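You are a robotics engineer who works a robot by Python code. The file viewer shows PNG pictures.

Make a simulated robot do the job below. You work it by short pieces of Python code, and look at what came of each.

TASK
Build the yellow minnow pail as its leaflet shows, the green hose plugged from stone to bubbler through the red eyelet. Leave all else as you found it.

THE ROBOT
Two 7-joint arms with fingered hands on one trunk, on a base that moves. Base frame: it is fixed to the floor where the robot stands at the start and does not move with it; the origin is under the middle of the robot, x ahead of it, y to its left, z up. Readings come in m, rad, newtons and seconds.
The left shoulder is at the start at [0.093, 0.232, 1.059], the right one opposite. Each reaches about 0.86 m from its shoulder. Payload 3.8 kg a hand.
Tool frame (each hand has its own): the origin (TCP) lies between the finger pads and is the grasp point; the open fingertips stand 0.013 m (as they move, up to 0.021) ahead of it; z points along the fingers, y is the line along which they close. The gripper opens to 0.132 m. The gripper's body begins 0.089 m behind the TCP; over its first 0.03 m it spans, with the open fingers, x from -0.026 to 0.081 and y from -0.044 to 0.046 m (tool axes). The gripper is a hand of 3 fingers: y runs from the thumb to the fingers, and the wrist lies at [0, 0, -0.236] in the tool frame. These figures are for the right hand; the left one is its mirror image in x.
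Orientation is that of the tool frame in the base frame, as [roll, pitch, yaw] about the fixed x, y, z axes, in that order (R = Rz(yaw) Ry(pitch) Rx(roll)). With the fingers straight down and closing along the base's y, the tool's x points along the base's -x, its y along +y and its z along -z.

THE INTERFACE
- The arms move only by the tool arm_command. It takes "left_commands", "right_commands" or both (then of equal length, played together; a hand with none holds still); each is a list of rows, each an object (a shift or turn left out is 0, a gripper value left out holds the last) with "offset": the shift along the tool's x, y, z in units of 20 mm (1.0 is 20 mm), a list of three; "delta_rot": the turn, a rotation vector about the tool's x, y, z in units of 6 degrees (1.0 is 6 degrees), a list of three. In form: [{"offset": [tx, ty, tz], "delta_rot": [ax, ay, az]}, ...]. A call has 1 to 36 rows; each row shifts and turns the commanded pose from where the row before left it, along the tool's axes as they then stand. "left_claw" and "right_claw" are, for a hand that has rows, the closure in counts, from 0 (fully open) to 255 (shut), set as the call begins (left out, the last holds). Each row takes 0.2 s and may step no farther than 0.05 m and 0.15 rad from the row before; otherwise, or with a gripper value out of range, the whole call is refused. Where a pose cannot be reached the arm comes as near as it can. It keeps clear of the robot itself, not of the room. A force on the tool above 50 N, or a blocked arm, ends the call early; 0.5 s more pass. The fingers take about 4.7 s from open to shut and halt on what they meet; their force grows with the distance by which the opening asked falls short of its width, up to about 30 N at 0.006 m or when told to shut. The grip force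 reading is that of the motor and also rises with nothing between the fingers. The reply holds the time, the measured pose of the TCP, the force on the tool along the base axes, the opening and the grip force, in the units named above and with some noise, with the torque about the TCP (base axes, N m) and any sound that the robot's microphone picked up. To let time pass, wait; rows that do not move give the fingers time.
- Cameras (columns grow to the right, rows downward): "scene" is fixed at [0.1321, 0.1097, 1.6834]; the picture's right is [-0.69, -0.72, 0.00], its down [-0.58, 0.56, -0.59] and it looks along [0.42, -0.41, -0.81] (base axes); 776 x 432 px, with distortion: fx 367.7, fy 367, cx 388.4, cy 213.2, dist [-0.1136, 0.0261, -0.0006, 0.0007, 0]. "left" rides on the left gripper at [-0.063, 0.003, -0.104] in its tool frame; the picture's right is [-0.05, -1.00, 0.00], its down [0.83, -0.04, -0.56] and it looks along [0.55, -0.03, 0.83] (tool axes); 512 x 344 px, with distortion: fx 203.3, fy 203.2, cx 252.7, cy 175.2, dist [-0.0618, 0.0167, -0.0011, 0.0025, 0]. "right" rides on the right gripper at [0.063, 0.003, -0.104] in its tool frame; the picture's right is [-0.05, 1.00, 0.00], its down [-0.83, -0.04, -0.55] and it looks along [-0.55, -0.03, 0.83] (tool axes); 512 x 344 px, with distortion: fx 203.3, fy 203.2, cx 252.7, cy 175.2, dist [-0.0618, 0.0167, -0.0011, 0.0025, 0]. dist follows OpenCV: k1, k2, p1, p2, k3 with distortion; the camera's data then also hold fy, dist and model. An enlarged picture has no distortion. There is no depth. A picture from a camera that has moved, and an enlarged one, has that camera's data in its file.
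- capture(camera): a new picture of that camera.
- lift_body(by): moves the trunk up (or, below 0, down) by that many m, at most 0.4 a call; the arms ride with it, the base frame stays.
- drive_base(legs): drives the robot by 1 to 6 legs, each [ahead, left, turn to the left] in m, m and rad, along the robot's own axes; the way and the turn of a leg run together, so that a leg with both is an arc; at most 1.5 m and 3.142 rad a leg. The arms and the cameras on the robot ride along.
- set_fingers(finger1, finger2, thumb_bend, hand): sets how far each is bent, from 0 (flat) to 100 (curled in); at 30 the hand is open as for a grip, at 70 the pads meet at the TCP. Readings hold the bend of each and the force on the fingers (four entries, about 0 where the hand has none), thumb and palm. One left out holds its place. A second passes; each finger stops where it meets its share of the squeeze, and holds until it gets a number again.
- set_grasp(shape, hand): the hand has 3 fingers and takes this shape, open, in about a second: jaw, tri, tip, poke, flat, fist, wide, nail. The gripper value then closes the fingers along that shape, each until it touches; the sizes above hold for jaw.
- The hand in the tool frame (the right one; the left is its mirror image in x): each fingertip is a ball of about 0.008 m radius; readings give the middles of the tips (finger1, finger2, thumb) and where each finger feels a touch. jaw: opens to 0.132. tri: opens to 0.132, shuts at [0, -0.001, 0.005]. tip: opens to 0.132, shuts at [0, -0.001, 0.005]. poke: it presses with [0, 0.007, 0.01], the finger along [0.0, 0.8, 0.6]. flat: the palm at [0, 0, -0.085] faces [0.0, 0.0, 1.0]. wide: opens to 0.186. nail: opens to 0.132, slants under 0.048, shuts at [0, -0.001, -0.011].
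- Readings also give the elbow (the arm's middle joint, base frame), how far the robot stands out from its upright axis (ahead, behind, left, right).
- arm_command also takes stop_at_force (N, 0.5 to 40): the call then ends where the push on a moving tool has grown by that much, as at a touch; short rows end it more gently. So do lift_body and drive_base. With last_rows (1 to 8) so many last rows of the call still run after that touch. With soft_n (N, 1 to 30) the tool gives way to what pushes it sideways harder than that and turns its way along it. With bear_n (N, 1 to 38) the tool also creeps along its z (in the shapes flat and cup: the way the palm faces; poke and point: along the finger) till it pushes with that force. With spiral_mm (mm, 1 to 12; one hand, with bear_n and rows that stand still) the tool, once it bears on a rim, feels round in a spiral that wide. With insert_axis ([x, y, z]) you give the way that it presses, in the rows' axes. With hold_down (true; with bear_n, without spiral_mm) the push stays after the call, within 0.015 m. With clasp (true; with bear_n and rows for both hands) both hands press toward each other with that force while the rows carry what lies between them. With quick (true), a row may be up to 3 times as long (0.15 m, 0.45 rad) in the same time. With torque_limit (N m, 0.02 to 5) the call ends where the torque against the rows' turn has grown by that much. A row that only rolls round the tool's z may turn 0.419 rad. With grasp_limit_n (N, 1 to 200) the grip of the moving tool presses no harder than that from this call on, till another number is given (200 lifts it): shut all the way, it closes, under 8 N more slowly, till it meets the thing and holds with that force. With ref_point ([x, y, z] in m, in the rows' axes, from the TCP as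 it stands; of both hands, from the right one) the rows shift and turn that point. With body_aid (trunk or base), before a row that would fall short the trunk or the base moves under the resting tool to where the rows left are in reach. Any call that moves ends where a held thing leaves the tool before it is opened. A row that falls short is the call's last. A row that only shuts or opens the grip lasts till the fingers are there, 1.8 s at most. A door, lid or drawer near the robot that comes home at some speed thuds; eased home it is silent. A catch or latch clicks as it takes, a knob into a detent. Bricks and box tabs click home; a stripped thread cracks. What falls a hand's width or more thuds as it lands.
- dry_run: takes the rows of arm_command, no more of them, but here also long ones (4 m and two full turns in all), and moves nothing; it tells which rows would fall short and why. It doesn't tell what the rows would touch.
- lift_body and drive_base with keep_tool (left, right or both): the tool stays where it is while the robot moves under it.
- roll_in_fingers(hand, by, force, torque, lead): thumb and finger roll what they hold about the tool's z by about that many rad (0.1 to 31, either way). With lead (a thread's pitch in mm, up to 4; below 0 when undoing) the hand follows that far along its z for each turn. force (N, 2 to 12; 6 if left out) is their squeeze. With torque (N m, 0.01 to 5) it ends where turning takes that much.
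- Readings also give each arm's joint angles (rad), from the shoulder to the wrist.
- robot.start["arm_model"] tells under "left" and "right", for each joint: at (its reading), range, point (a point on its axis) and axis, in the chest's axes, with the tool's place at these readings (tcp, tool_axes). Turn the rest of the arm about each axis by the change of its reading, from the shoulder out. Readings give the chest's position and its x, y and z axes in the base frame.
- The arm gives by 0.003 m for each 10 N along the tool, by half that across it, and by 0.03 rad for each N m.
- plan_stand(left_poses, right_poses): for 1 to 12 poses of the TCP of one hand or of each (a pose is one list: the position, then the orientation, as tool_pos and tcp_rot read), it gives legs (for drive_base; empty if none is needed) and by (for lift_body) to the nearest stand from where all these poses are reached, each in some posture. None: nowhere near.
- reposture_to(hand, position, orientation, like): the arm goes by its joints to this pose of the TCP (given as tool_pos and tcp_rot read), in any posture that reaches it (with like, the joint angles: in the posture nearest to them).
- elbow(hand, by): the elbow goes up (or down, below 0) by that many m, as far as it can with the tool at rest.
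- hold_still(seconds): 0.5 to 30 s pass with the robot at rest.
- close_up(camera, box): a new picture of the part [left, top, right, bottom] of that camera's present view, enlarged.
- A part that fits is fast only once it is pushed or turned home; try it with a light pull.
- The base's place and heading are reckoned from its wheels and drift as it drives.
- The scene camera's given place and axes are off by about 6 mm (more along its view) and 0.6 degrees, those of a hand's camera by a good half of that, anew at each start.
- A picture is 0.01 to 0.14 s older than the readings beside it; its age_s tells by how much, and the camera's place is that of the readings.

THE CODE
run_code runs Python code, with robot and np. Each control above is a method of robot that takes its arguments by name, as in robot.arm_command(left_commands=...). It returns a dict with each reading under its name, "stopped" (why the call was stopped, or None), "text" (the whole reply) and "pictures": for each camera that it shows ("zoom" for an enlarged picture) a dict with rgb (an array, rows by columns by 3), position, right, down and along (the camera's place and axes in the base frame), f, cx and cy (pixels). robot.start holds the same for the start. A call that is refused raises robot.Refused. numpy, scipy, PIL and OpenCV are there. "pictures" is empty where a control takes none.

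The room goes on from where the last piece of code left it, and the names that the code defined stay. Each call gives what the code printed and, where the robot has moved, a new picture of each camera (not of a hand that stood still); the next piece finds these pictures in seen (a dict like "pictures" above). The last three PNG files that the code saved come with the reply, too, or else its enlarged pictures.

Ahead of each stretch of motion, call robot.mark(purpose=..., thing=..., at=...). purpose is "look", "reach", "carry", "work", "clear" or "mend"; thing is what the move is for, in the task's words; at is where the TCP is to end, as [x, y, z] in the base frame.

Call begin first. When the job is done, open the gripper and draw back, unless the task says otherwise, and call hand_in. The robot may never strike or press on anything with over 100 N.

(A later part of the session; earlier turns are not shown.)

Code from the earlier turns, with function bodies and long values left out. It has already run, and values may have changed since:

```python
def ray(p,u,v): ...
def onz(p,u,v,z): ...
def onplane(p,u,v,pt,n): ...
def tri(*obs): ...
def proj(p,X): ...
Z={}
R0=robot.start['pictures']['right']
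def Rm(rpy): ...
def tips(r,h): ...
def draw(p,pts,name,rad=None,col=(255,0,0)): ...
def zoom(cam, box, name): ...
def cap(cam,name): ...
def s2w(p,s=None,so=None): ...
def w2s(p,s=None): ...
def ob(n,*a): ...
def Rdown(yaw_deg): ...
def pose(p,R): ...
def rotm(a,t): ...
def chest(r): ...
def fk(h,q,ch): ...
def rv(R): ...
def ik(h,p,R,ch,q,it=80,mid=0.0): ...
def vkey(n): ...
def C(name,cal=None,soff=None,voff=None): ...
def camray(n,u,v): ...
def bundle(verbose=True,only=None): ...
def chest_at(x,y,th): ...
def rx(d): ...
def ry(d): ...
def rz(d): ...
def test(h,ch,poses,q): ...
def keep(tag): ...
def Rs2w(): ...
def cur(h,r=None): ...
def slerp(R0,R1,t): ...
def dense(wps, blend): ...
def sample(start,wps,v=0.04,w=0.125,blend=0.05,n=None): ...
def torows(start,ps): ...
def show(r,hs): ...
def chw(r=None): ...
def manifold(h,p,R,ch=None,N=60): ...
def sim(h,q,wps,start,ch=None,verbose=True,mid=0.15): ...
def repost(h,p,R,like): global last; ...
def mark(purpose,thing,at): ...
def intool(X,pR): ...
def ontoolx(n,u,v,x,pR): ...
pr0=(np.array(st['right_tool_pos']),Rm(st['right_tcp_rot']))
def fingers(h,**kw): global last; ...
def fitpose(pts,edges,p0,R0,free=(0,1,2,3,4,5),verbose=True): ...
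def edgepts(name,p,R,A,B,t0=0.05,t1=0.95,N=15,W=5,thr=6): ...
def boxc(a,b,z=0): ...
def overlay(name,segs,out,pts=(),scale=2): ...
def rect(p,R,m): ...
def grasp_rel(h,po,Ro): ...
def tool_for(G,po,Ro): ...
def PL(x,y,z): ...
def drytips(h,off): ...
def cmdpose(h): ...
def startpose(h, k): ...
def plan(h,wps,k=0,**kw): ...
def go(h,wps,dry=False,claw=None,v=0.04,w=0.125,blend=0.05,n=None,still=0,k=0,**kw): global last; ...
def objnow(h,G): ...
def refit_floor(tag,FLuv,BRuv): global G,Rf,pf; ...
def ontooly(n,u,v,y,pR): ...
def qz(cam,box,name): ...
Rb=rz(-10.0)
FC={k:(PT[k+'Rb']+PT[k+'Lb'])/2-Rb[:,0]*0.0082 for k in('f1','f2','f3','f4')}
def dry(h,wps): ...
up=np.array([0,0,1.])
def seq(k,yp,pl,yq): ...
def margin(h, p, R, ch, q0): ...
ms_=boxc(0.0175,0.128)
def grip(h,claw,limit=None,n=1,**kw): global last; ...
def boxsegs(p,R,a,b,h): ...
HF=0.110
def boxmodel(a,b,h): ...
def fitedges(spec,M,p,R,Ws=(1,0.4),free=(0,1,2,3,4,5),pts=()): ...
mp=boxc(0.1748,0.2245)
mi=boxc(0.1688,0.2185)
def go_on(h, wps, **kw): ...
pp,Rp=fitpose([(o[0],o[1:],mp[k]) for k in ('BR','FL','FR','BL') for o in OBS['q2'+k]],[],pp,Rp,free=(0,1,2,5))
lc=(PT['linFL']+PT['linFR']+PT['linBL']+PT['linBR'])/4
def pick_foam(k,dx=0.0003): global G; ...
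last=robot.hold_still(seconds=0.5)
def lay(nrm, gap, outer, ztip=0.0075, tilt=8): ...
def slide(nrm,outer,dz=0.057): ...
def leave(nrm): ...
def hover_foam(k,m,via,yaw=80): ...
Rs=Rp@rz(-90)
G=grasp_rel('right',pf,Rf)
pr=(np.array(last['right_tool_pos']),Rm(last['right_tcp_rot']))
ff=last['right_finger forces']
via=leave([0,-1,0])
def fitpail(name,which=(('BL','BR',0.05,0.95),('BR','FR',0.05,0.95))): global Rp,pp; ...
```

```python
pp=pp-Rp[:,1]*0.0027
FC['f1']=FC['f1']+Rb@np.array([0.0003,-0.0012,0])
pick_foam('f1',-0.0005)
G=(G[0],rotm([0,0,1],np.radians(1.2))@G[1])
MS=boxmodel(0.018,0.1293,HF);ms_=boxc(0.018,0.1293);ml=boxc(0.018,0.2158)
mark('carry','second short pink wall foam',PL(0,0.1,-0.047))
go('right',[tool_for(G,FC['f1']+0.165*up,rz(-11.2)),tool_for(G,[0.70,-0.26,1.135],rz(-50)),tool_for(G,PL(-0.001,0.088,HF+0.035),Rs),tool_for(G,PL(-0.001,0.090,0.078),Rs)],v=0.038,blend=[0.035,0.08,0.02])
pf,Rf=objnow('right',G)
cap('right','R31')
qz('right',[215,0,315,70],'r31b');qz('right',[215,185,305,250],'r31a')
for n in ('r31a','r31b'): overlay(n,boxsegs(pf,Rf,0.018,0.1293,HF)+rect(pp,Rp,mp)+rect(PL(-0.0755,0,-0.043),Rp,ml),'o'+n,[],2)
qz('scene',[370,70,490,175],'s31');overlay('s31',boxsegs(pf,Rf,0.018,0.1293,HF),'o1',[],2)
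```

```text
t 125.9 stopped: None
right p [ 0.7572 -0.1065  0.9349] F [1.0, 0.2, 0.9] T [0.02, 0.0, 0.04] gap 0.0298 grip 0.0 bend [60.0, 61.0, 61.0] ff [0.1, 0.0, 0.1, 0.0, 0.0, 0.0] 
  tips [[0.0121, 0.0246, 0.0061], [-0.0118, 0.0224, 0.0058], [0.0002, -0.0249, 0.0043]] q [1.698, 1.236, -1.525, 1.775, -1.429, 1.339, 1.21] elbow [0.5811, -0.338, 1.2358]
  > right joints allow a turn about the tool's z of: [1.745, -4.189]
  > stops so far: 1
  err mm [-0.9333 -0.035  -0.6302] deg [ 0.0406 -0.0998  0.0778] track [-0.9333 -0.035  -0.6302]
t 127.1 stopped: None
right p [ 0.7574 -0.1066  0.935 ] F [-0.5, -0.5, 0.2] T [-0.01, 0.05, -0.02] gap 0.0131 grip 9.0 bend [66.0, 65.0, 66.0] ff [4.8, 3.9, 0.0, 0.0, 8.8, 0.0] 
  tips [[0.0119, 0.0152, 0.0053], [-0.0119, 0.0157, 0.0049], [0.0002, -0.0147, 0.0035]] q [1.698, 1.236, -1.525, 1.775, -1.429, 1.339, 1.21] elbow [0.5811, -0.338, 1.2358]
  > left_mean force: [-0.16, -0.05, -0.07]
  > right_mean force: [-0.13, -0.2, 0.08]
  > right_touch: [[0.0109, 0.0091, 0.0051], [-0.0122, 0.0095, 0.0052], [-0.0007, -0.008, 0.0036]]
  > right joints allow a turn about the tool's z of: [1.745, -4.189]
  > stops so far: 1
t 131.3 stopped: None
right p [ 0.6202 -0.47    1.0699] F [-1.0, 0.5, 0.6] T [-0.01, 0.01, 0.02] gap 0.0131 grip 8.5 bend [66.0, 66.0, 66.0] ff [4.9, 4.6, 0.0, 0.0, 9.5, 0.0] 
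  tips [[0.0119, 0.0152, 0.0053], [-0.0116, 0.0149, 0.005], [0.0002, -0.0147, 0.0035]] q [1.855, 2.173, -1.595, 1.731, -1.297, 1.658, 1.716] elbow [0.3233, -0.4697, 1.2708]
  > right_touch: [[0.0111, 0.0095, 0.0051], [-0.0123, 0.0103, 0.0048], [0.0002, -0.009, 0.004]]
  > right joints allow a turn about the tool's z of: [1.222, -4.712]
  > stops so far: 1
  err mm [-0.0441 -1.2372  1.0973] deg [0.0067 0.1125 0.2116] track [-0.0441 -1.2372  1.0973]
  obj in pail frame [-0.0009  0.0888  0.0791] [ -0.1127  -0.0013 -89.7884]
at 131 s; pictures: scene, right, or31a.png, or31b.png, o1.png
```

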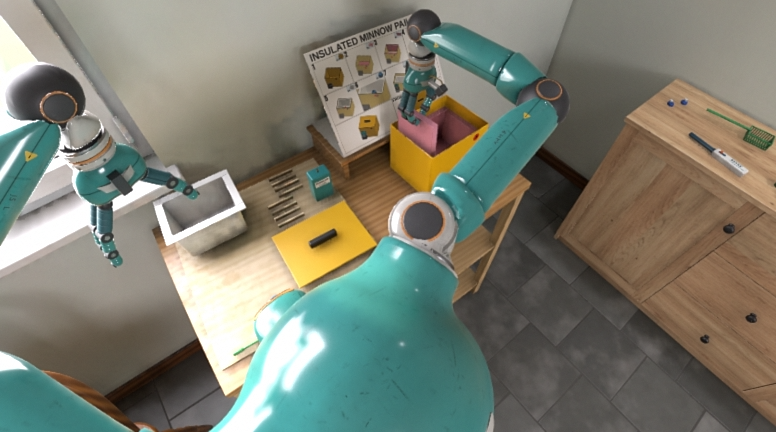

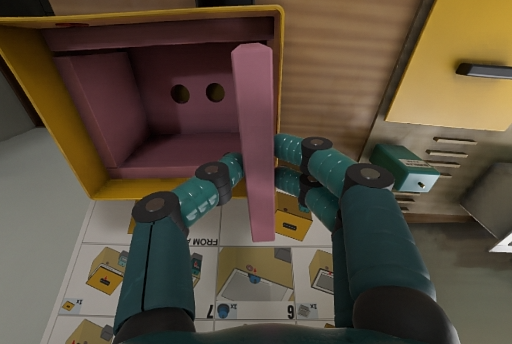

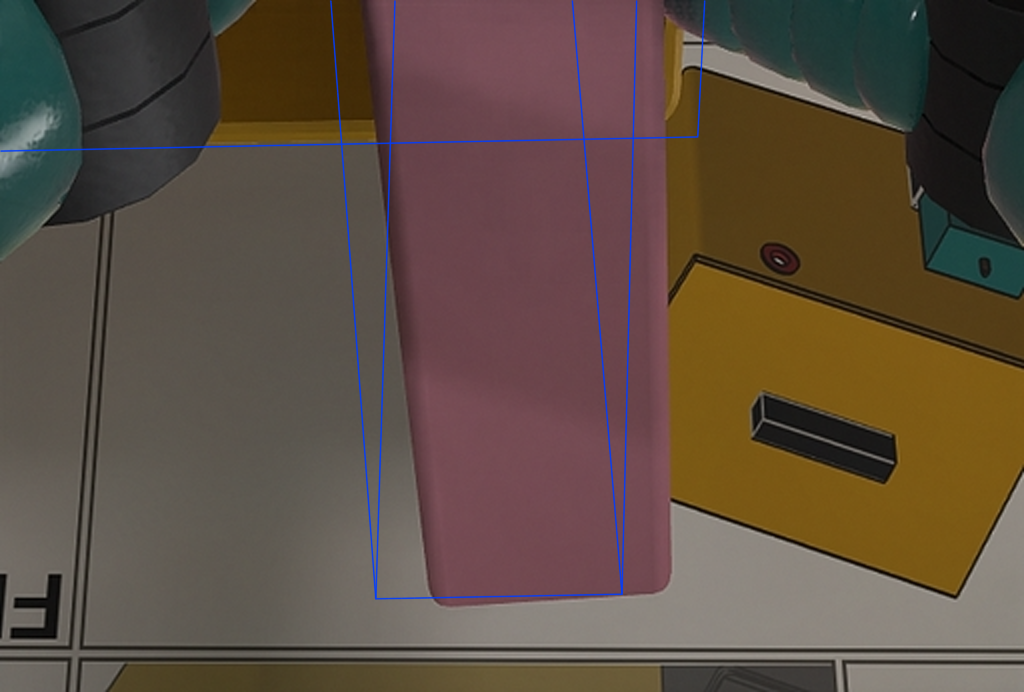

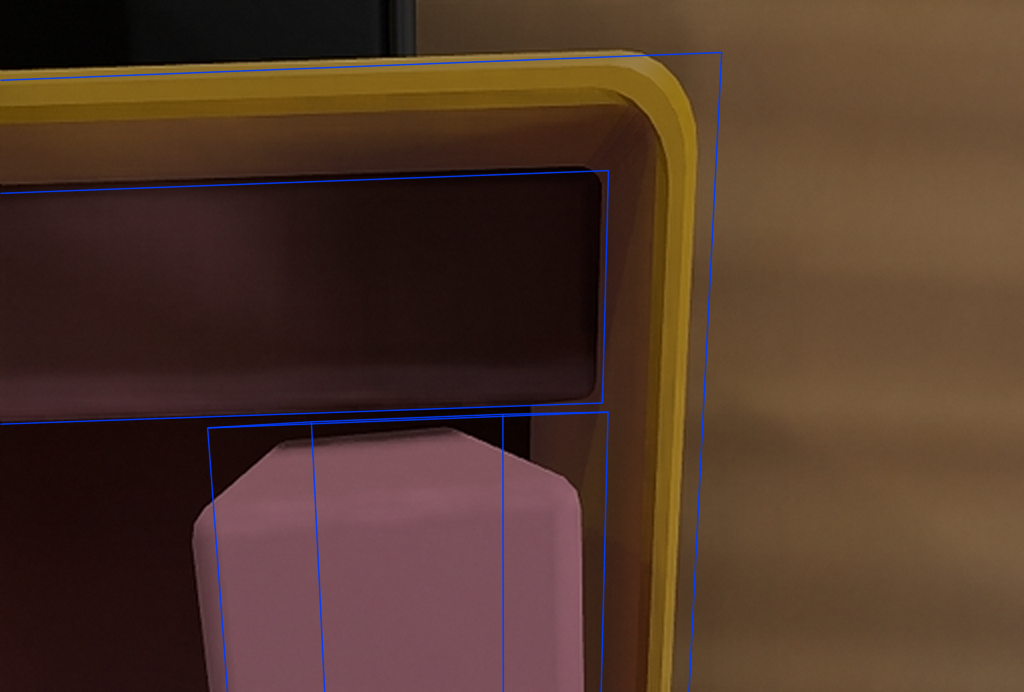

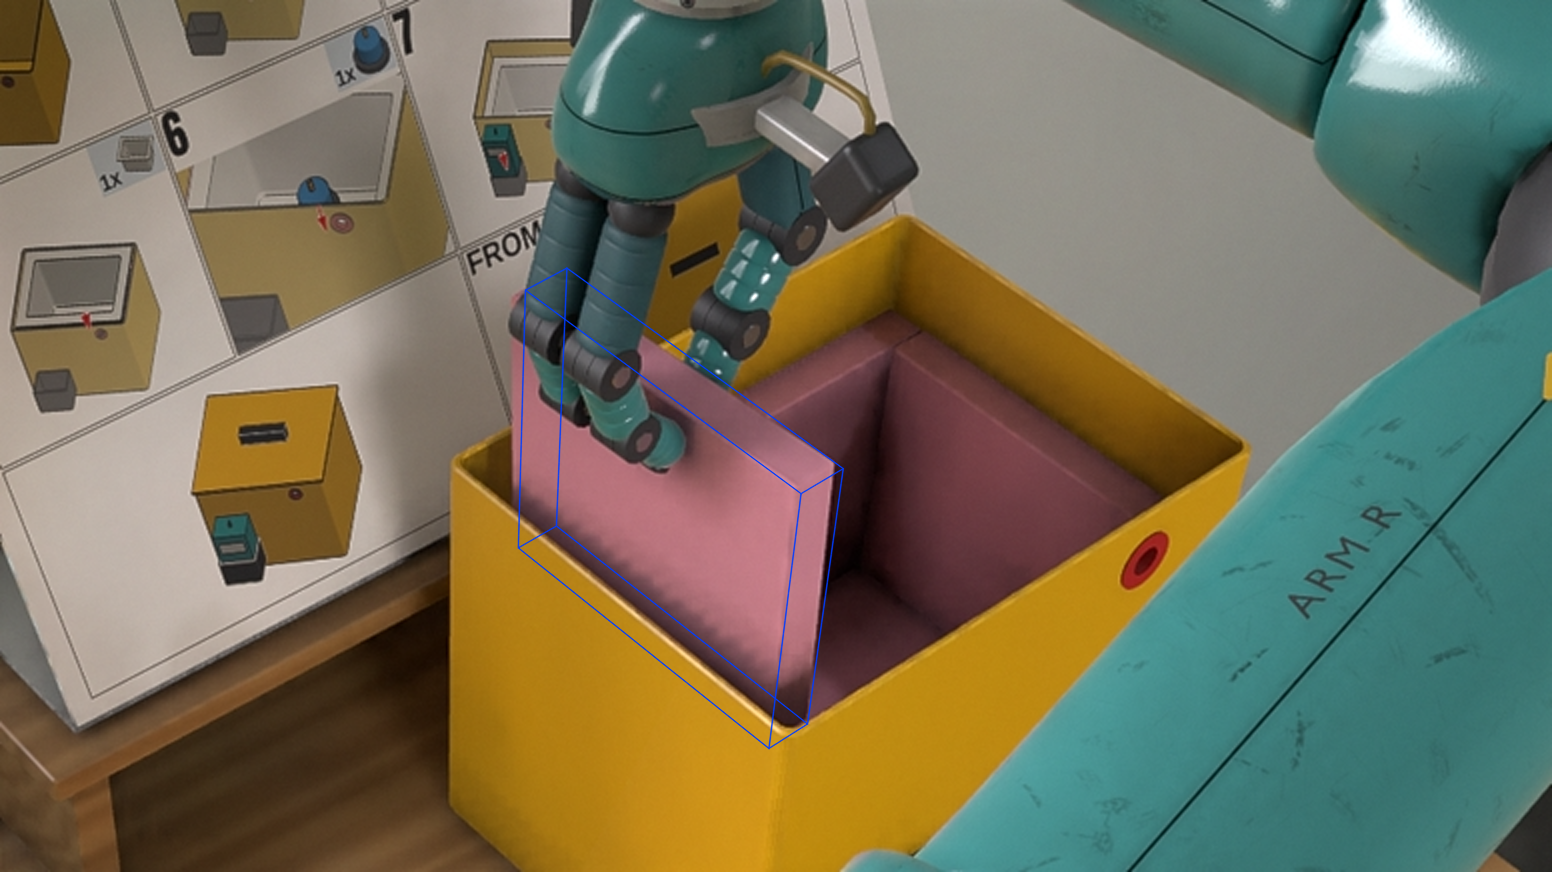

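```python
h2=lambda u,v:(u/2-0.25,v/2-0.25)
pts=[('r31a',h2(429,608),MS['BLt']),('r31a',h2(672,593),MS['FLt']),('r31b',h2(189,521),MS['BRt']),('r31b',h2(581,488),MS['FRt']),('r31b',h2(276,442),MS['BRb']),('r31b',h2(461,427),MS['FRb'])]
pf,Rf=fitpose(pts,[],pf,Rf)
print(Rp.T@(pf+Rf@np.array([0,0,-HF])-pp))
G=grasp_rel('right',pf,Rf);objnow('right',G)
x0=-0.0002
go('right',[tool_for(G,PL(x0,0.092,0.074),Rs),tool_for(G,PL(x0,0.095,0.055),Rs),tool_for(G,PL(x0,0.0975,0.019),Rs)],v=0.005,w=0.04,blend=[0.001,0.01],stop_at_force=3)
pf,Rf=objnow('right',G)
zoom('scene',[370,80,490,185],'s32')
qz('right',[215,0,335,80],'r32a')
overlay('r32a',rect(pp,Rp,mp)+rect(pp,Rp,mi)+rect(pf,Rf,ms_),'or32a',[],2)
```

```text
pose [ 0.6236 -0.4701  1.0729] rpy [ -1.1847  -1.2587 -91.7666] rms 0.0953835628564794 max 0.27080415125276414
[-0.      0.0876 -0.0316]
  obj in pail frame [0.0022 0.0902 0.0784] [ -1.1847  -1.2587 -87.5519]
t 134.4 stopped: None
right p [ 0.6195 -0.4621  1.0108] F [0.1, 0.4, 0.3] T [-0.02, -0.01, 0.01] gap 0.0131 grip 9.2 bend [66.0, 66.0, 66.0] ff [4.9, 4.5, 0.0, 0.0, 9.5, 0.1] 
  tips [[0.0119, 0.0152, 0.0053], [-0.0116, 0.0149, 0.005], [0.0002, -0.0147, 0.0035]] q [1.84, 2.196, -1.756, 1.813, -1.309, 1.454, 1.772] elbow [0.3136, -0.4714, 1.2649]
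  > right_touch: [[0.0108, 0.0091, 0.005], [-0.0129, 0.01, 0.0046], [0.0006, -0.0093, 0.0036]]
  > right joints allow a turn about the tool's z of: [1.222, -4.712]
  > stops so far: 1
  err mm [1.0851 0.1993 0.3615] deg [-0.0159 -0.096  -0.0171] track [1.0851 0.1993 0.3615]
  obj in pail frame [0.0009 0.0978 0.0194] [  0.0969  -0.0088 -90.0171]
at 134 s; pictures: scene, right, s32.png, or32a.png
```

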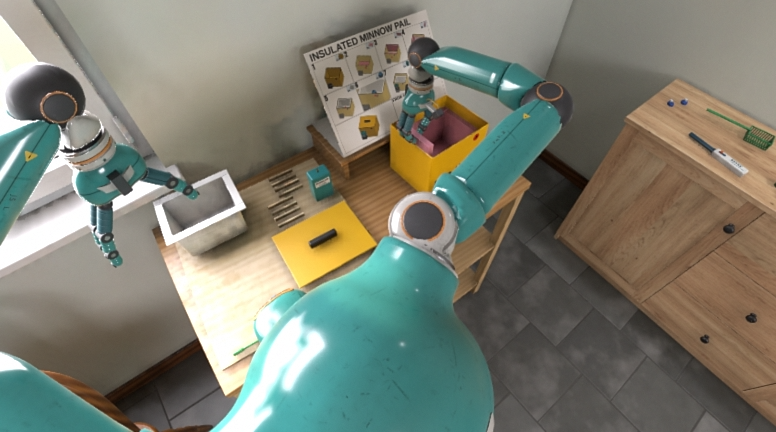

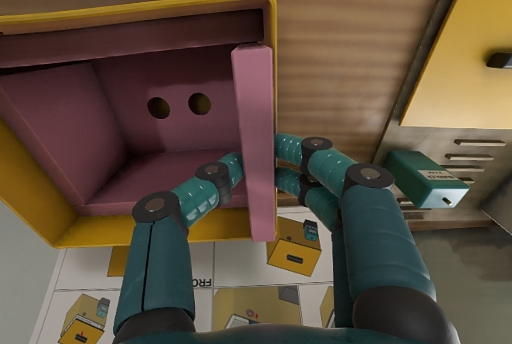

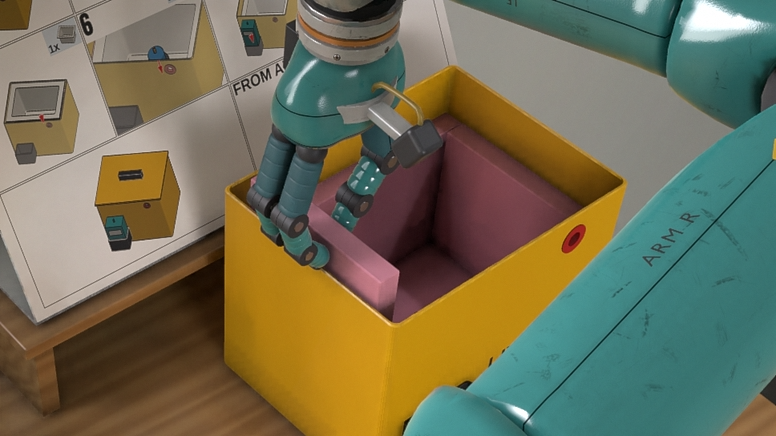

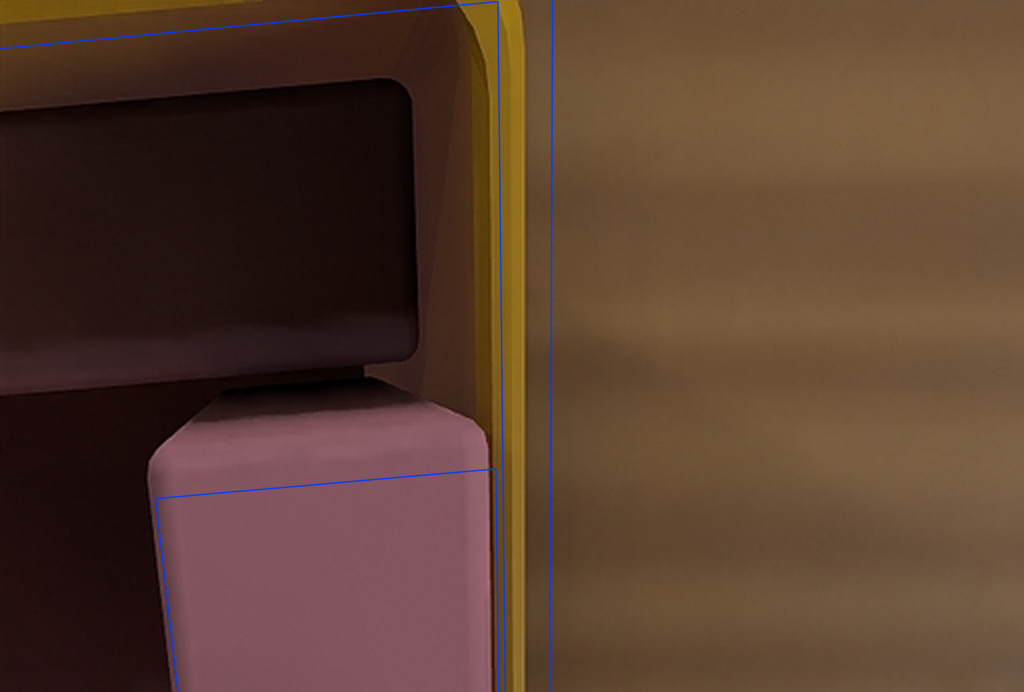

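```python
lay([0,1,0],0.0017,[0,1],ztip=0.008)
ff=last['right_finger forces'];net=ff[4]-ff[0]-ff[1];print('net',net)
if net>0.9: slide([0,1,0],[0,1],dz=0.056)
zoom('scene',[370,80,490,185],'s33');
```

```text
t 135.9 stopped: None
right p [ 0.6195 -0.4625  1.0044] F [-0.1, -0.6, 1.1] T [-0.06, -0.03, 0.01] gap 0.0135 grip 3.9 bend [65.0, 65.0, 66.0] ff [2.8, 2.4, 0.1, 0.0, 5.5, 0.0] 
  tips [[0.0124, 0.0156, 0.006], [-0.0115, 0.0158, 0.0061], [0.0008, -0.0156, 0.0038]] q [1.841, 2.199, -1.806, 1.724, -1.171, 1.419, 1.651] elbow [0.314, -0.4715, 1.2668]
  > left_mean force: [-0.46, -0.14, 0.02]
  > right_mean force: [0.23, -1.01, 0.49]
  > right_touch: [[0.0106, 0.0089, 0.0064], [-0.0124, 0.0102, 0.0038], [0.0, -0.0092, 0.0046]]
  > right joints allow a turn about the tool's z of: [1.396, -4.712]
  > stops so far: 1
  err mm [-0.0882 -1.5705 -0.8182] deg [-0.2831 -0.1791  0.038 ] track [ 0.4284 -1.6148 -0.4983]
net 0.30000000000000027
at 136 s; pictures: scene, right, s33.png
```

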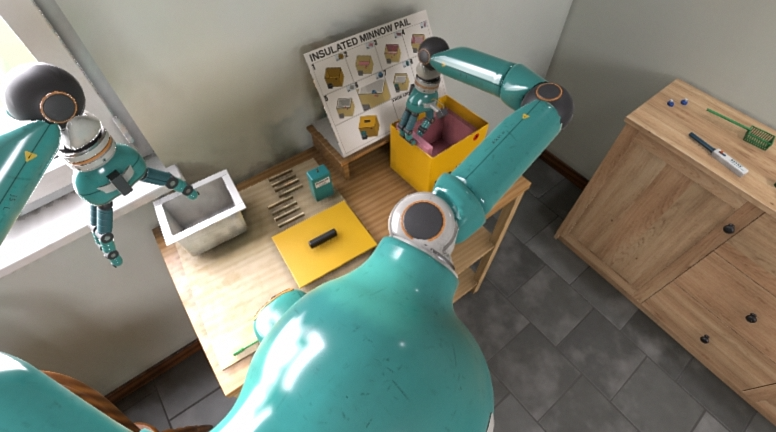

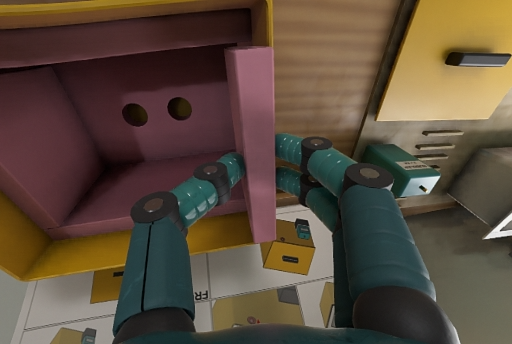

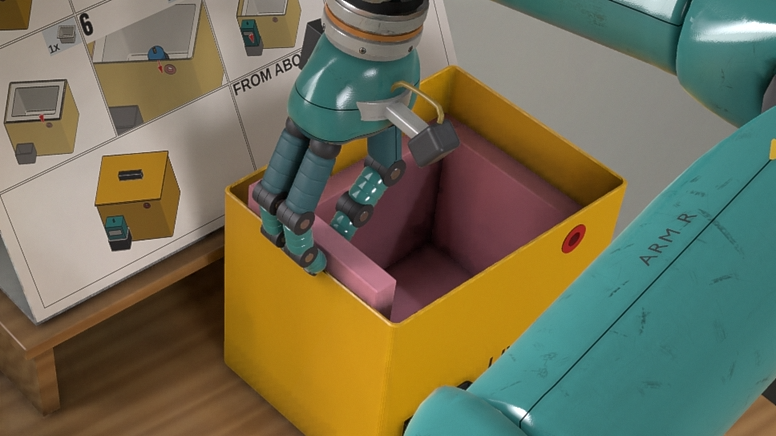

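```python
p,R=cmdpose('right')
go('right',[(p+Rp[:,1]*0.0016+0.0005*up,R)],n=1,still=2)
slide([0,1,0],[0,1],dz=0.056)
zoom('scene',[370,80,490,185],'s33');
```

```text
t 136.6 stopped: None
right p [ 0.6188 -0.4602  1.005 ] F [-0.2, -1.9, 0.6] T [-0.07, 0.02, 0.0] gap 0.0135 grip 4.0 bend [65.0, 66.0, 66.0] ff [2.1, 2.2, 0.0, 0.0, 6.2, 0.1] 
  tips [[0.0124, 0.0156, 0.006], [-0.0115, 0.0158, 0.0061], [0.0008, -0.0156, 0.0038]] q [1.84, 2.201, -1.803, 1.73, -1.173, 1.419, 1.658] elbow [0.314, -0.4715, 1.2668]
  > left_mean force: [0.3, -0.11, -0.09]
  > right_mean force: [0.26, -1.42, 0.3]
  > right_touch: [[0.0109, 0.0089, 0.0048], [-0.0116, 0.0089, 0.0035], [0.0, -0.0088, 0.0044]]
  > right joints allow a turn about the tool's z of: [1.396, -4.712]
  > stops so far: 1
  err mm [-0.7671 -0.5934 -0.566 ] deg [-0.3045 -0.2183 -0.0864] track [-0.7671 -0.5934 -0.566 ]
t 137.9 stopped: None
right p [ 0.6188 -0.46    1.005 ] F [-0.7, -1.8, -0.1] T [0.03, -0.01, -0.01] gap 0.0254 grip 1.0 bend [62.0, 62.0, 66.0] ff [0.0, 0.0, 0.1, 0.0, 1.4, 0.0] 
  tips [[0.0124, 0.0214, 0.0061], [-0.0122, 0.0223, 0.0049], [0.0005, -0.0168, 0.0042]] q [1.841, 2.201, -1.803, 1.73, -1.171, 1.419, 1.656] elbow [0.314, -0.4715, 1.2668]
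  > left_mean force: [-0.05, 0.08, -0.03]
  > right_mean force: [0.31, -1.42, 0.36]
  > right_touch: [-, -, [-0.0001, -0.0102, 0.0062]]
  > stops so far: 1
t 139.7 stopped: None
right p [ 0.6194 -0.459   0.9485] F [-0.7, -1.1, 1.4] T [0.01, 0.03, 0.04] gap 0.034 grip 0.3 bend [57.0, 56.0, 66.0] ff [0.0, 0.0, 0.0, 0.0, 1.7, 0.1] 
  tips [[0.0117, 0.0296, 0.0059], [-0.012, 0.0302, 0.0051], [-0.0002, -0.0179, 0.0048]] q [1.813, 2.168, -1.95, 1.749, -1.176, 1.239, 1.632] elbow [0.3218, -0.4715, 1.2645]
  > right_touch: [-, -, [0.0005, -0.0098, 0.0054]]
  > right joints allow a turn about the tool's z of: [1.396, -4.538]
  > stops so far: 1
  err mm [-0.118  -0.0604 -1.0737] deg [-0.1797 -0.2305  0.0417] track [-0.118  -0.0604 -1.0737]
at 140 s; pictures: scene, right, s33.png
```

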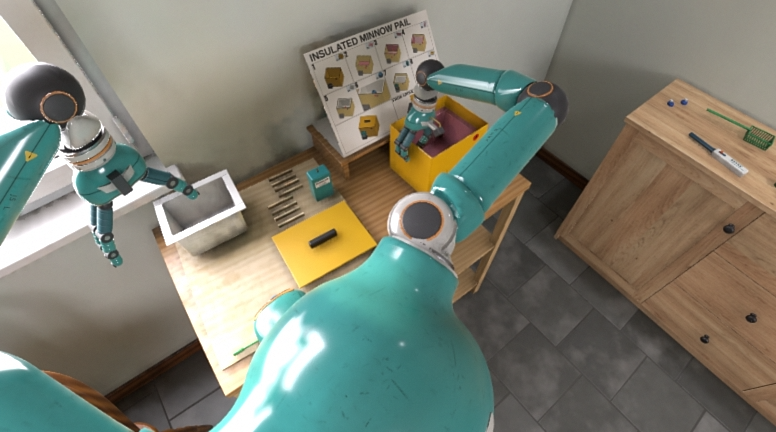

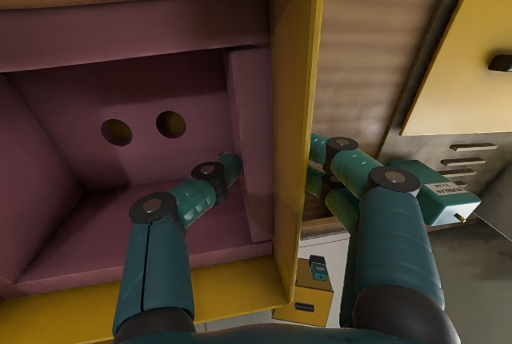

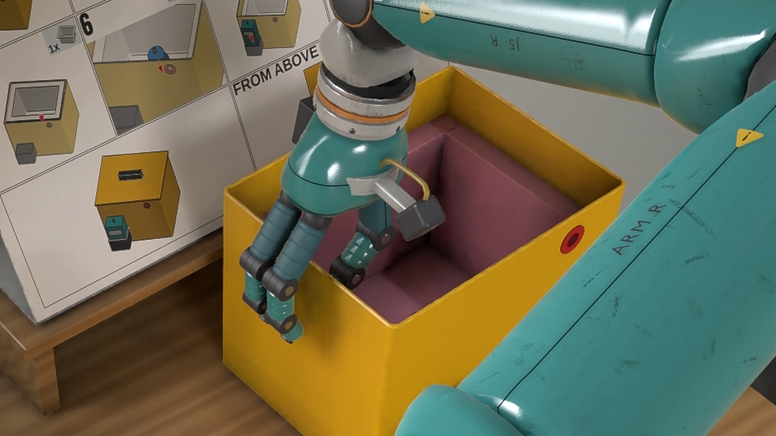

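```python
mark('clear','second short pink wall foam',cur('right')[0]+0.1*up)
p,R=cmdpose('right');n=Rp[:,1]
print(lc)
go_on('right',[(p-n*0.003+0.001*up,R),(p-n*0.003+0.02*up,R)],v=0.007,blend=0.001,claw=139,grasp_limit_n=200)
mark('reach','white liner',lc-0.02*up)
go('right',[(p-n*0.003+0.11*up,R),(lc+[-0.01,-0.02,0.085],Rdown(80)),(lc+0.04*up,Rdown(80))],v=0.04,blend=[0.035,0.03])
cap('right','R34')
mL=boxc(0.160,0.209);mLi=boxc(0.1195,0.1695)
overlay('R34',rect(lc,Rb,mL)+rect(lc,Rb,mLi),'R34',[],2)
qz('scene',[380,90,500,205],'s34');overlay('s34',rect(pp,Rp,mp),'o1',[],2)
```

```text
[0.8776 0.0765 0.9426]
t 141.0 stopped: None
right p [ 0.6196 -0.4621  0.9688] F [0.5, -0.1, 0.1] T [-0.02, 0.01, -0.01] gap 0.0594 grip 0.0 bend [52.0, 52.0, 52.0] ff [0.1, 0.0, 0.0, 0.0, 0.1, 0.0] 
  tips [[0.0121, 0.0371, 0.0058], [-0.0116, 0.0379, 0.0057], [-0.0001, -0.0386, 0.0043]] q [1.817, 2.185, -1.89, 1.738, -1.171, 1.304, 1.634] elbow [0.3186, -0.4705, 1.2685]
  > right joints allow a turn about the tool's z of: [1.396, -4.538]
  > stops so far: 1
  err mm [ 1.1479 -0.0942 -0.8325] deg [-0.1799 -0.2303 -0.0729] track [ 1.1479 -0.0942 -0.8325]
t 145.2 stopped: None
right p [0.8752 0.0778 0.9824] F [0.2, -0.7, 0.0] T [0.0, -0.02, 0.0] gap 0.0594 grip 0.1 bend [52.0, 52.0, 52.0] ff [0.1, 0.0, 0.0, 0.0, 0.0, 0.1] 
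  tips [[0.0121, 0.0371, 0.0058], [-0.0116, 0.0379, 0.0057], [-0.0001, -0.0386, 0.0043]] q [1.895, 0.475, -1.588, 0.693, -1.251, 1.513, 0.92] elbow [0.6342, -0.0956, 1.2293]
  > right joints allow a turn about the tool's z of: [2.094, -3.84]
  > stops so far: 1
  err mm [-2.404   1.2756 -0.1691] deg [-0.3327  0.0929  0.0777] track [-2.404   1.2756 -0.1691]
at 145 s; pictures: scene, right, R34.png, o1.png
```

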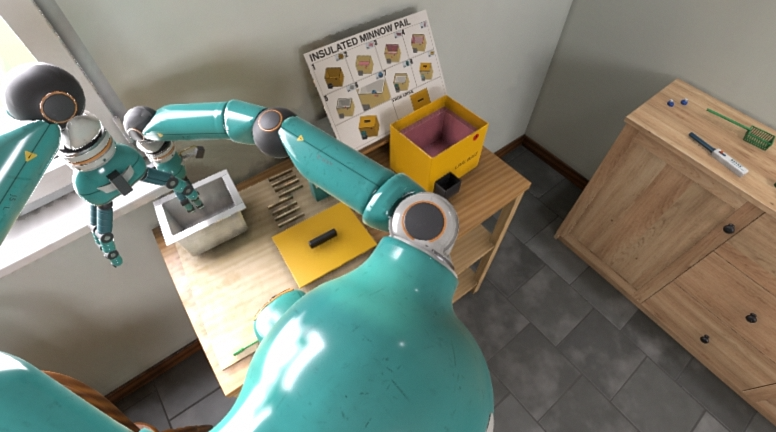

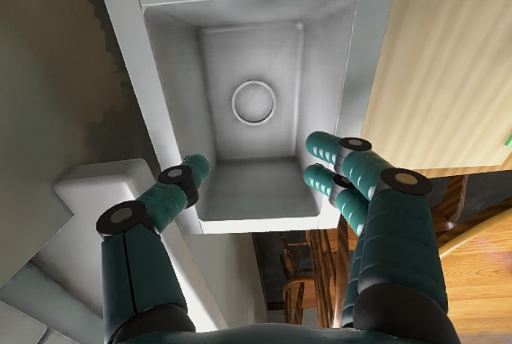

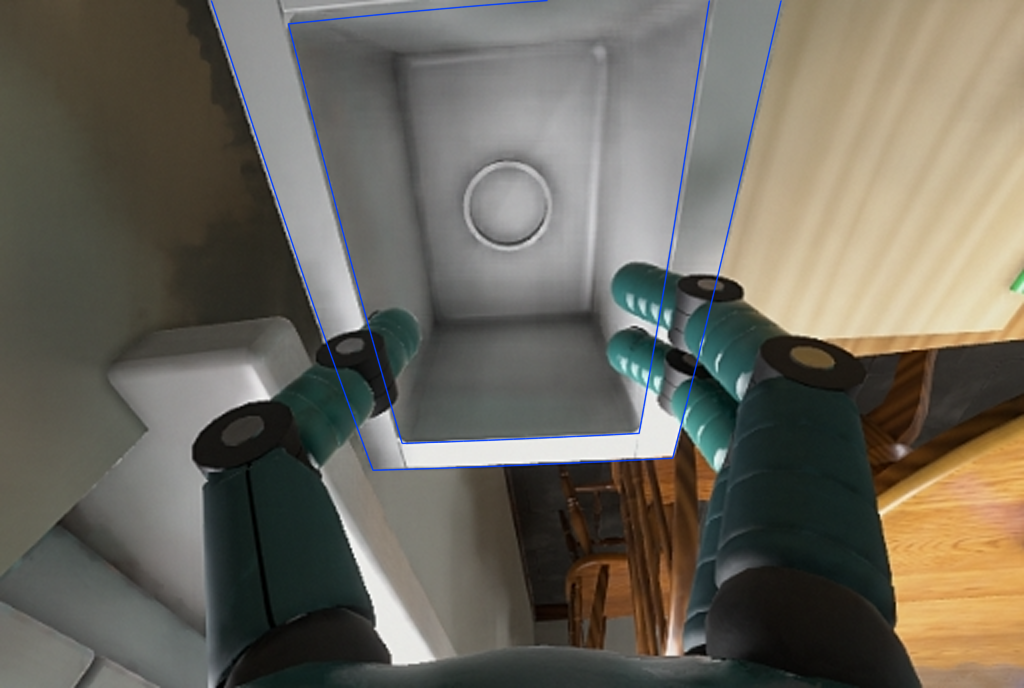

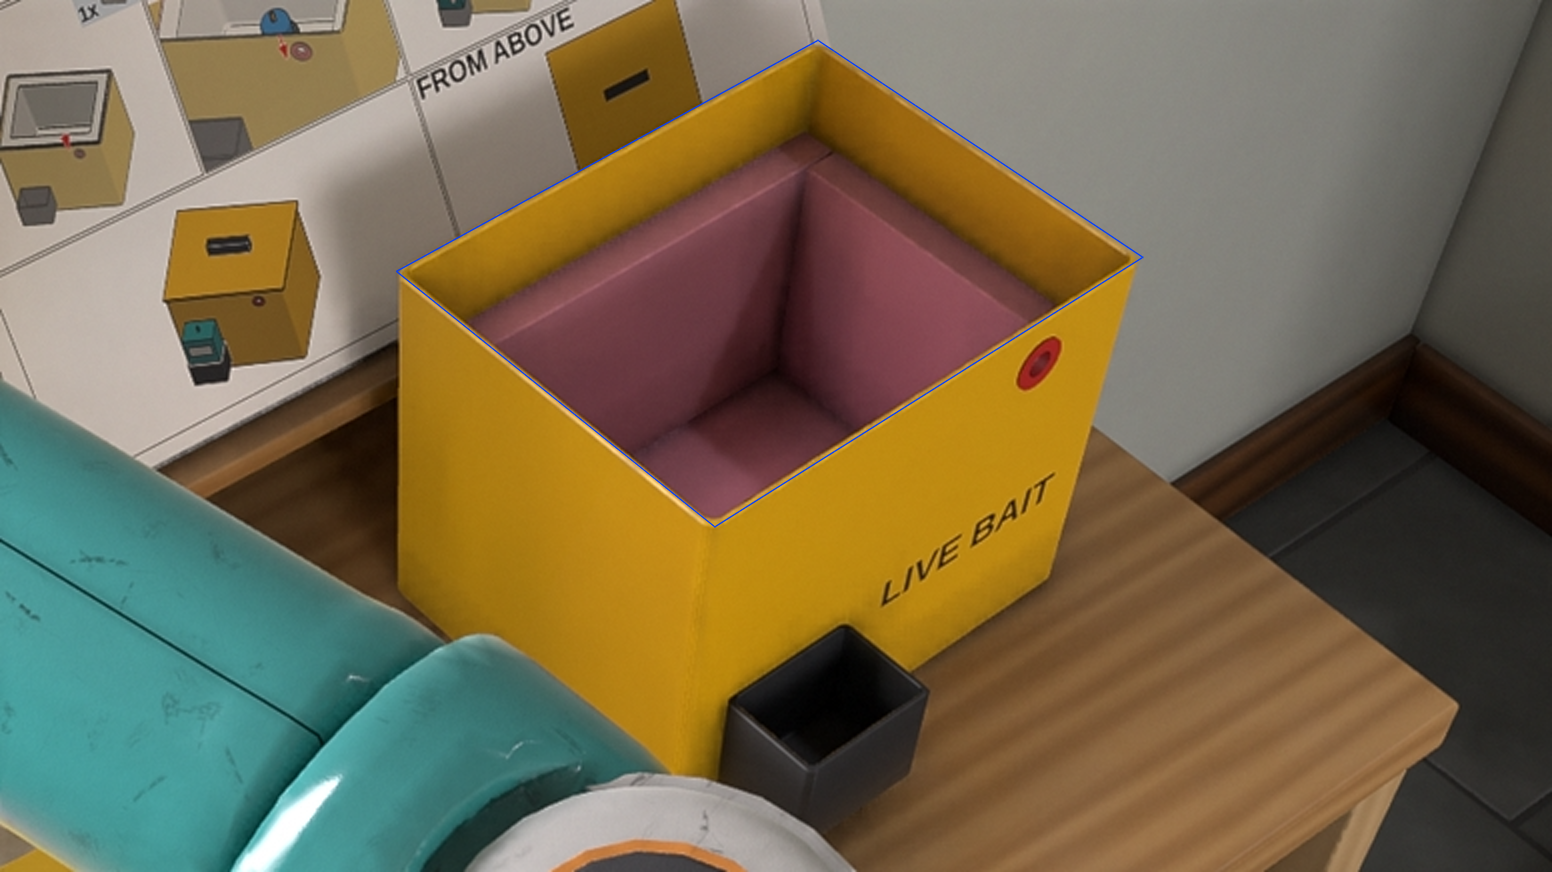

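```python
pp=pp+Rp[:,1]*0.0015
lc=lc-Rb[:,1]*0.002
go('right',[(lc-0.016*up,Rdown(80))],v=0.012,stop_at_force=4)
assert not last['stopped']
grip('right',94,15,n=3)
zoom('scene',[145,150,265,260],'s35');
```

```text
t 148.0 stopped: None
right p [0.8765 0.0728 0.9268] F [0.1, -0.4, 0.4] T [-0.01, 0.02, -0.04] gap 0.0594 grip 0.1 bend [52.0, 52.0, 52.0] ff [0.0, 0.0, 0.0, 0.0, 0.0, 0.0] 
  tips [[0.0121, 0.0371, 0.0058], [-0.0116, 0.0379, 0.0057], [-0.0001, -0.0386, 0.0043]] q [1.813, 0.466, -1.606, 0.719, -1.281, 1.422, 0.93] elbow [0.6374, -0.1038, 1.1985]
  > right joints allow a turn about the tool's z of: [2.094, -3.84]
  > stops so far: 1
  err mm [-0.7815 -1.7612  0.2309] deg [-0.2199  0.0731  0.0778] track [-0.7815 -1.7612  0.2309]
t 153.5 stopped: None
right p [0.8767 0.0738 0.9274] F [0.7, -0.4, 1.3] T [-0.04, -0.27, 0.02] gap 0.0713 grip 0.0 bend [45.0, 45.0, 52.0] ff [26.5, 27.0, 0.0, 0.1, 50.3, 0.0] 
  tips [[0.0114, 0.0487, 0.0052], [-0.0122, 0.0492, 0.0063], [-0.0001, -0.0386, 0.0043]] q [1.813, 0.471, -1.604, 0.726, -1.283, 1.415, 0.934] elbow [0.6403, -0.1041, 1.2009]
  > left_mean force: [0.05, -0.03, 0.11]
  > right_mean force: [0.52, -0.05, 0.33]
  > right_touch: [[0.0121, 0.0657, -0.02], [-0.0122, 0.0656, -0.0206], [0.0, -0.0557, -0.0167]]
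  > right joints allow a turn about the tool's z of: [2.094, -3.84]
  > stops so far: 1
at 154 s; pictures: scene, right, s35.png
```

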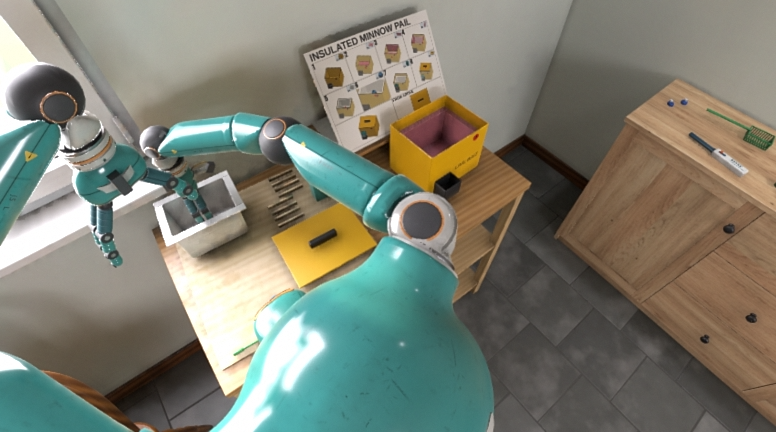

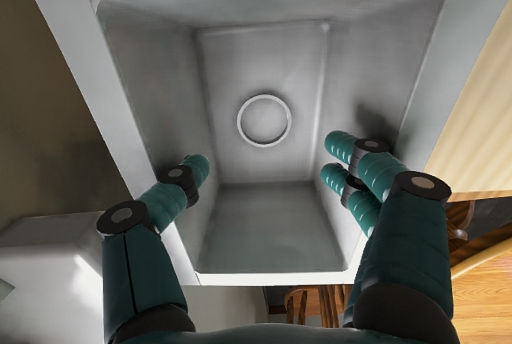

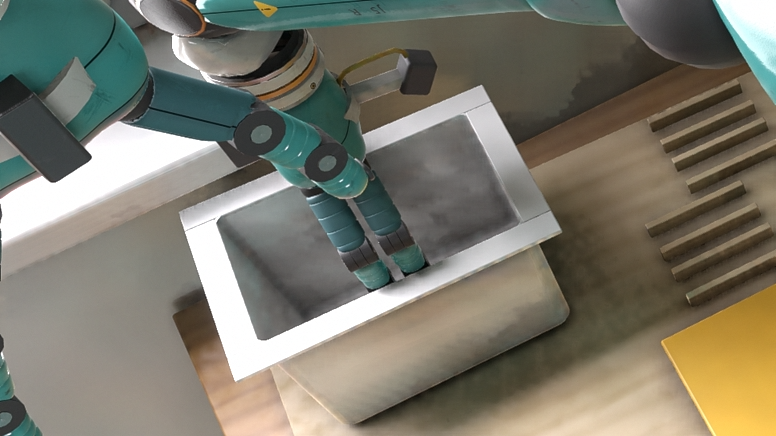

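```python
grip('right',109,None,n=1)
```

```text
t 160.8 stopped: None
right p [0.8763 0.0742 0.9266] F [-0.9, -0.3, 0.7] T [-0.04, -0.11, 0.0] gap 0.0703 grip 0.0 bend [47.0, 47.0, 50.0] ff [18.5, 18.3, 0.0, 0.0, 35.9, 0.0] 
  tips [[0.0116, 0.0449, 0.0055], [-0.0122, 0.045, 0.0059], [-0.0003, -0.0421, 0.0039]] q [1.812, 0.468, -1.604, 0.717, -1.279, 1.421, 0.929] elbow [0.6386, -0.1055, 1.1983]
  > left_mean force: [0.0, -0.06, -0.04]
  > right_mean force: [-0.33, 0.03, 1.3]
  > right_touch: [[0.012, 0.0637, -0.0191], [-0.0119, 0.0638, -0.0193], [0.0003, -0.0566, -0.017]]
  > right joints allow a turn about the tool's z of: [2.094, -3.84]
  > stops so far: 1
at 161 s; pictures: scene
```

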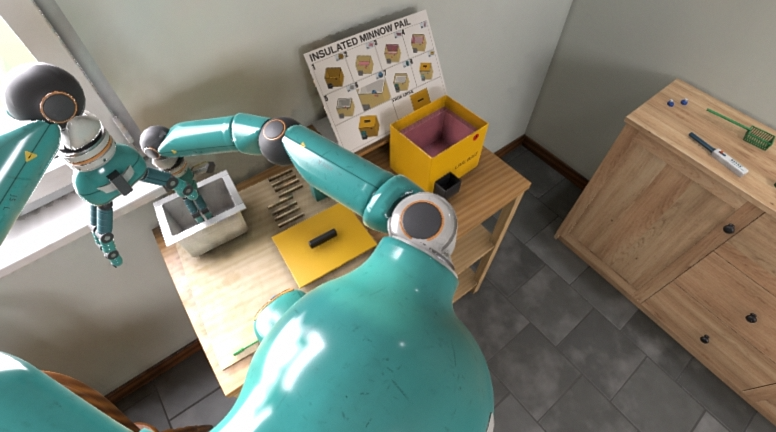

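```python
mark('carry','white liner',PL(0,0,-0.056))
p,R=cmdpose('right')
go('right',[(p+0.03*up,R)],v=0.008,claw=115)
cap('right','R36');zoom('scene',[140,145,260,260],'s36');
```

```text
t 162.5 stopped: None
right p [0.8786 0.0743 0.9558] F [-0.4, -0.2, -0.7] T [0.0, -0.01, 0.01] gap 0.0725 grip 0.0 bend [47.0, 47.0, 47.0] ff [14.5, 14.0, 0.1, 0.1, 28.3, 0.0] 
  tips [[0.0125, 0.0456, 0.005], [-0.0119, 0.0461, 0.0053], [0.0003, -0.0448, 0.0029]] q [1.852, 0.478, -1.59, 0.714, -1.267, 1.466, 0.925] elbow [0.6401, -0.1051, 1.2148]
  > right_touch: [[0.0127, 0.0651, -0.0188], [-0.0112, 0.0655, -0.0191], [-0.0005, -0.0559, -0.0094]]
  > right joints allow a turn about the tool's z of: [2.094, -3.84]
  > stops so far: 1
  err mm [ 2.0762  0.038  -0.9588] deg [ 0.0789  0.1665 -0.0514] track [ 2.0762  0.038  -0.9588]
at 162 s; pictures: scene, right, R36.png, s36.png
```

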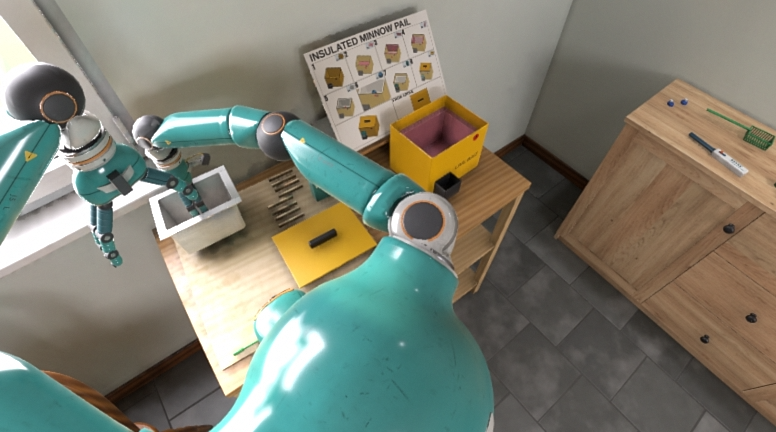

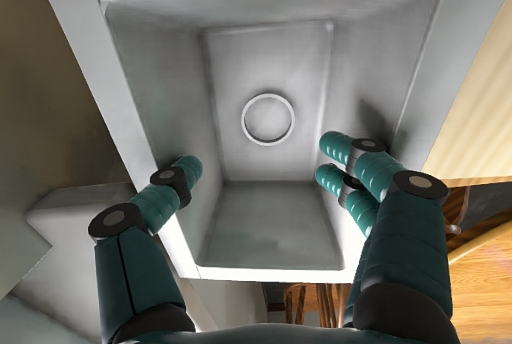

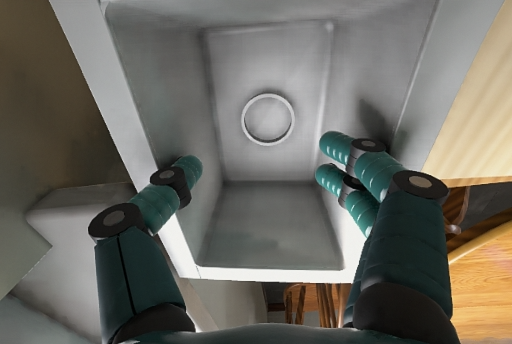

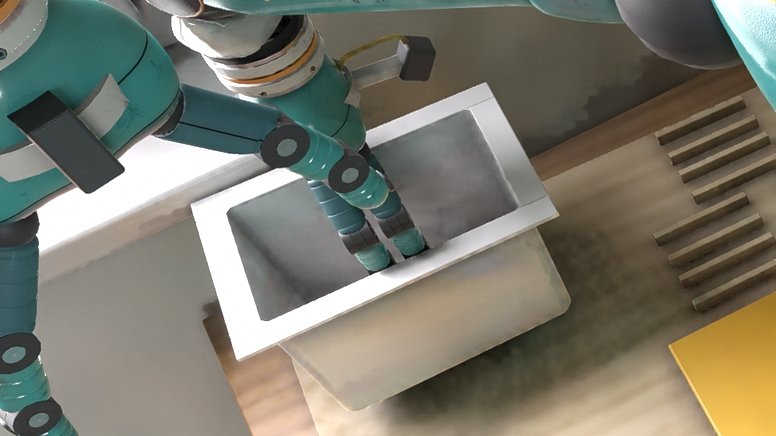

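```python
HL=0.114
def fitliner(tag,spts,rpts):
    global pl,Rl,G
    pts=[('s'+tag,uv,mL[k]) for k,uv in spts.items()]+[('R'+tag,uv,X) for X,uv in rpts]
    pl,Rl=fitpose(pts,[],cur('right')[0]+0.015*up,cur('right')[1]@Rdown(90).T)
    E=[]
    for W in (5,3):
        E=[]
        for a,b,t0,t1 in [('BL','BR',0.62,0.9),('FL','FR',0.62,0.9),('BL','FL',0.05,0.85)]: E+=edgepts('R'+tag,pl,Rl,mL[a],mL[b],t0,t1,W=W)
        pl,Rl=fitpose(pts*3,E,pl,Rl)
    G=grasp_rel('right',pl,Rl);pr=cur('right')
    print('edges in tool',intool(pl+Rl@np.array([0.06,0,0]),pr),intool(pl+Rl@np.array([-0.06,0,0]),pr))
fitliner('36',dict(BL=(190,204),BR=(486,82),FR=(559,215),FL=(237,360)),[(mL['BL'],(180,278))])
last=robot.hold_still(seconds=1.0);show(last,['right']);cap('right','R37')
print(np.abs(Z['R37']['rgb'].astype(int)-Z['R36']['rgb']).mean())
zoom('right',[130,130,230,230],'r37');
```

```text
pose [0.8749 0.0787 0.9673] rpy [ 0.1115  3.1499 -9.9976] rms 0.253514810338561 max 0.5436159021574016
pose [0.8751 0.0787 0.9676] rpy [ 0.0294  3.2127 -9.9813] rms 0.3410970158814562 max 0.8845872421365203
pose [0.8751 0.0787 0.9676] rpy [ 0.0319  3.21   -9.9809] rms 0.33433904191134595 max 0.8381586536400317
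edges in tool [-0.0038 -0.0557 -0.0086] [-0.0037  0.0642 -0.0149]
t 163.5 stopped: None
right p [0.8785 0.0741 0.956 ] F [-0.6, 0.1, 0.0] T [-0.01, 0.0, -0.02] gap 0.0585 grip 0.1 bend [52.0, 52.0, 52.0] ff [0.1, 0.1, 0.0, 0.0, 0.0, 0.1] 
  tips [[0.0119, 0.0369, 0.0053], [-0.0114, 0.0364, 0.0049], [-0.0006, -0.0373, 0.0029]] q [1.852, 0.478, -1.59, 0.712, -1.265, 1.468, 0.925] elbow [0.6394, -0.1063, 1.2125]
  > left_mean force: [-0.02, -0.16, -0.08]
  > right_mean force: [0.33, -0.27, -0.15]
  > stops so far: 1
27.102262748304263
at 164 s; pictures: scene, right, R37.png, r37.png
```

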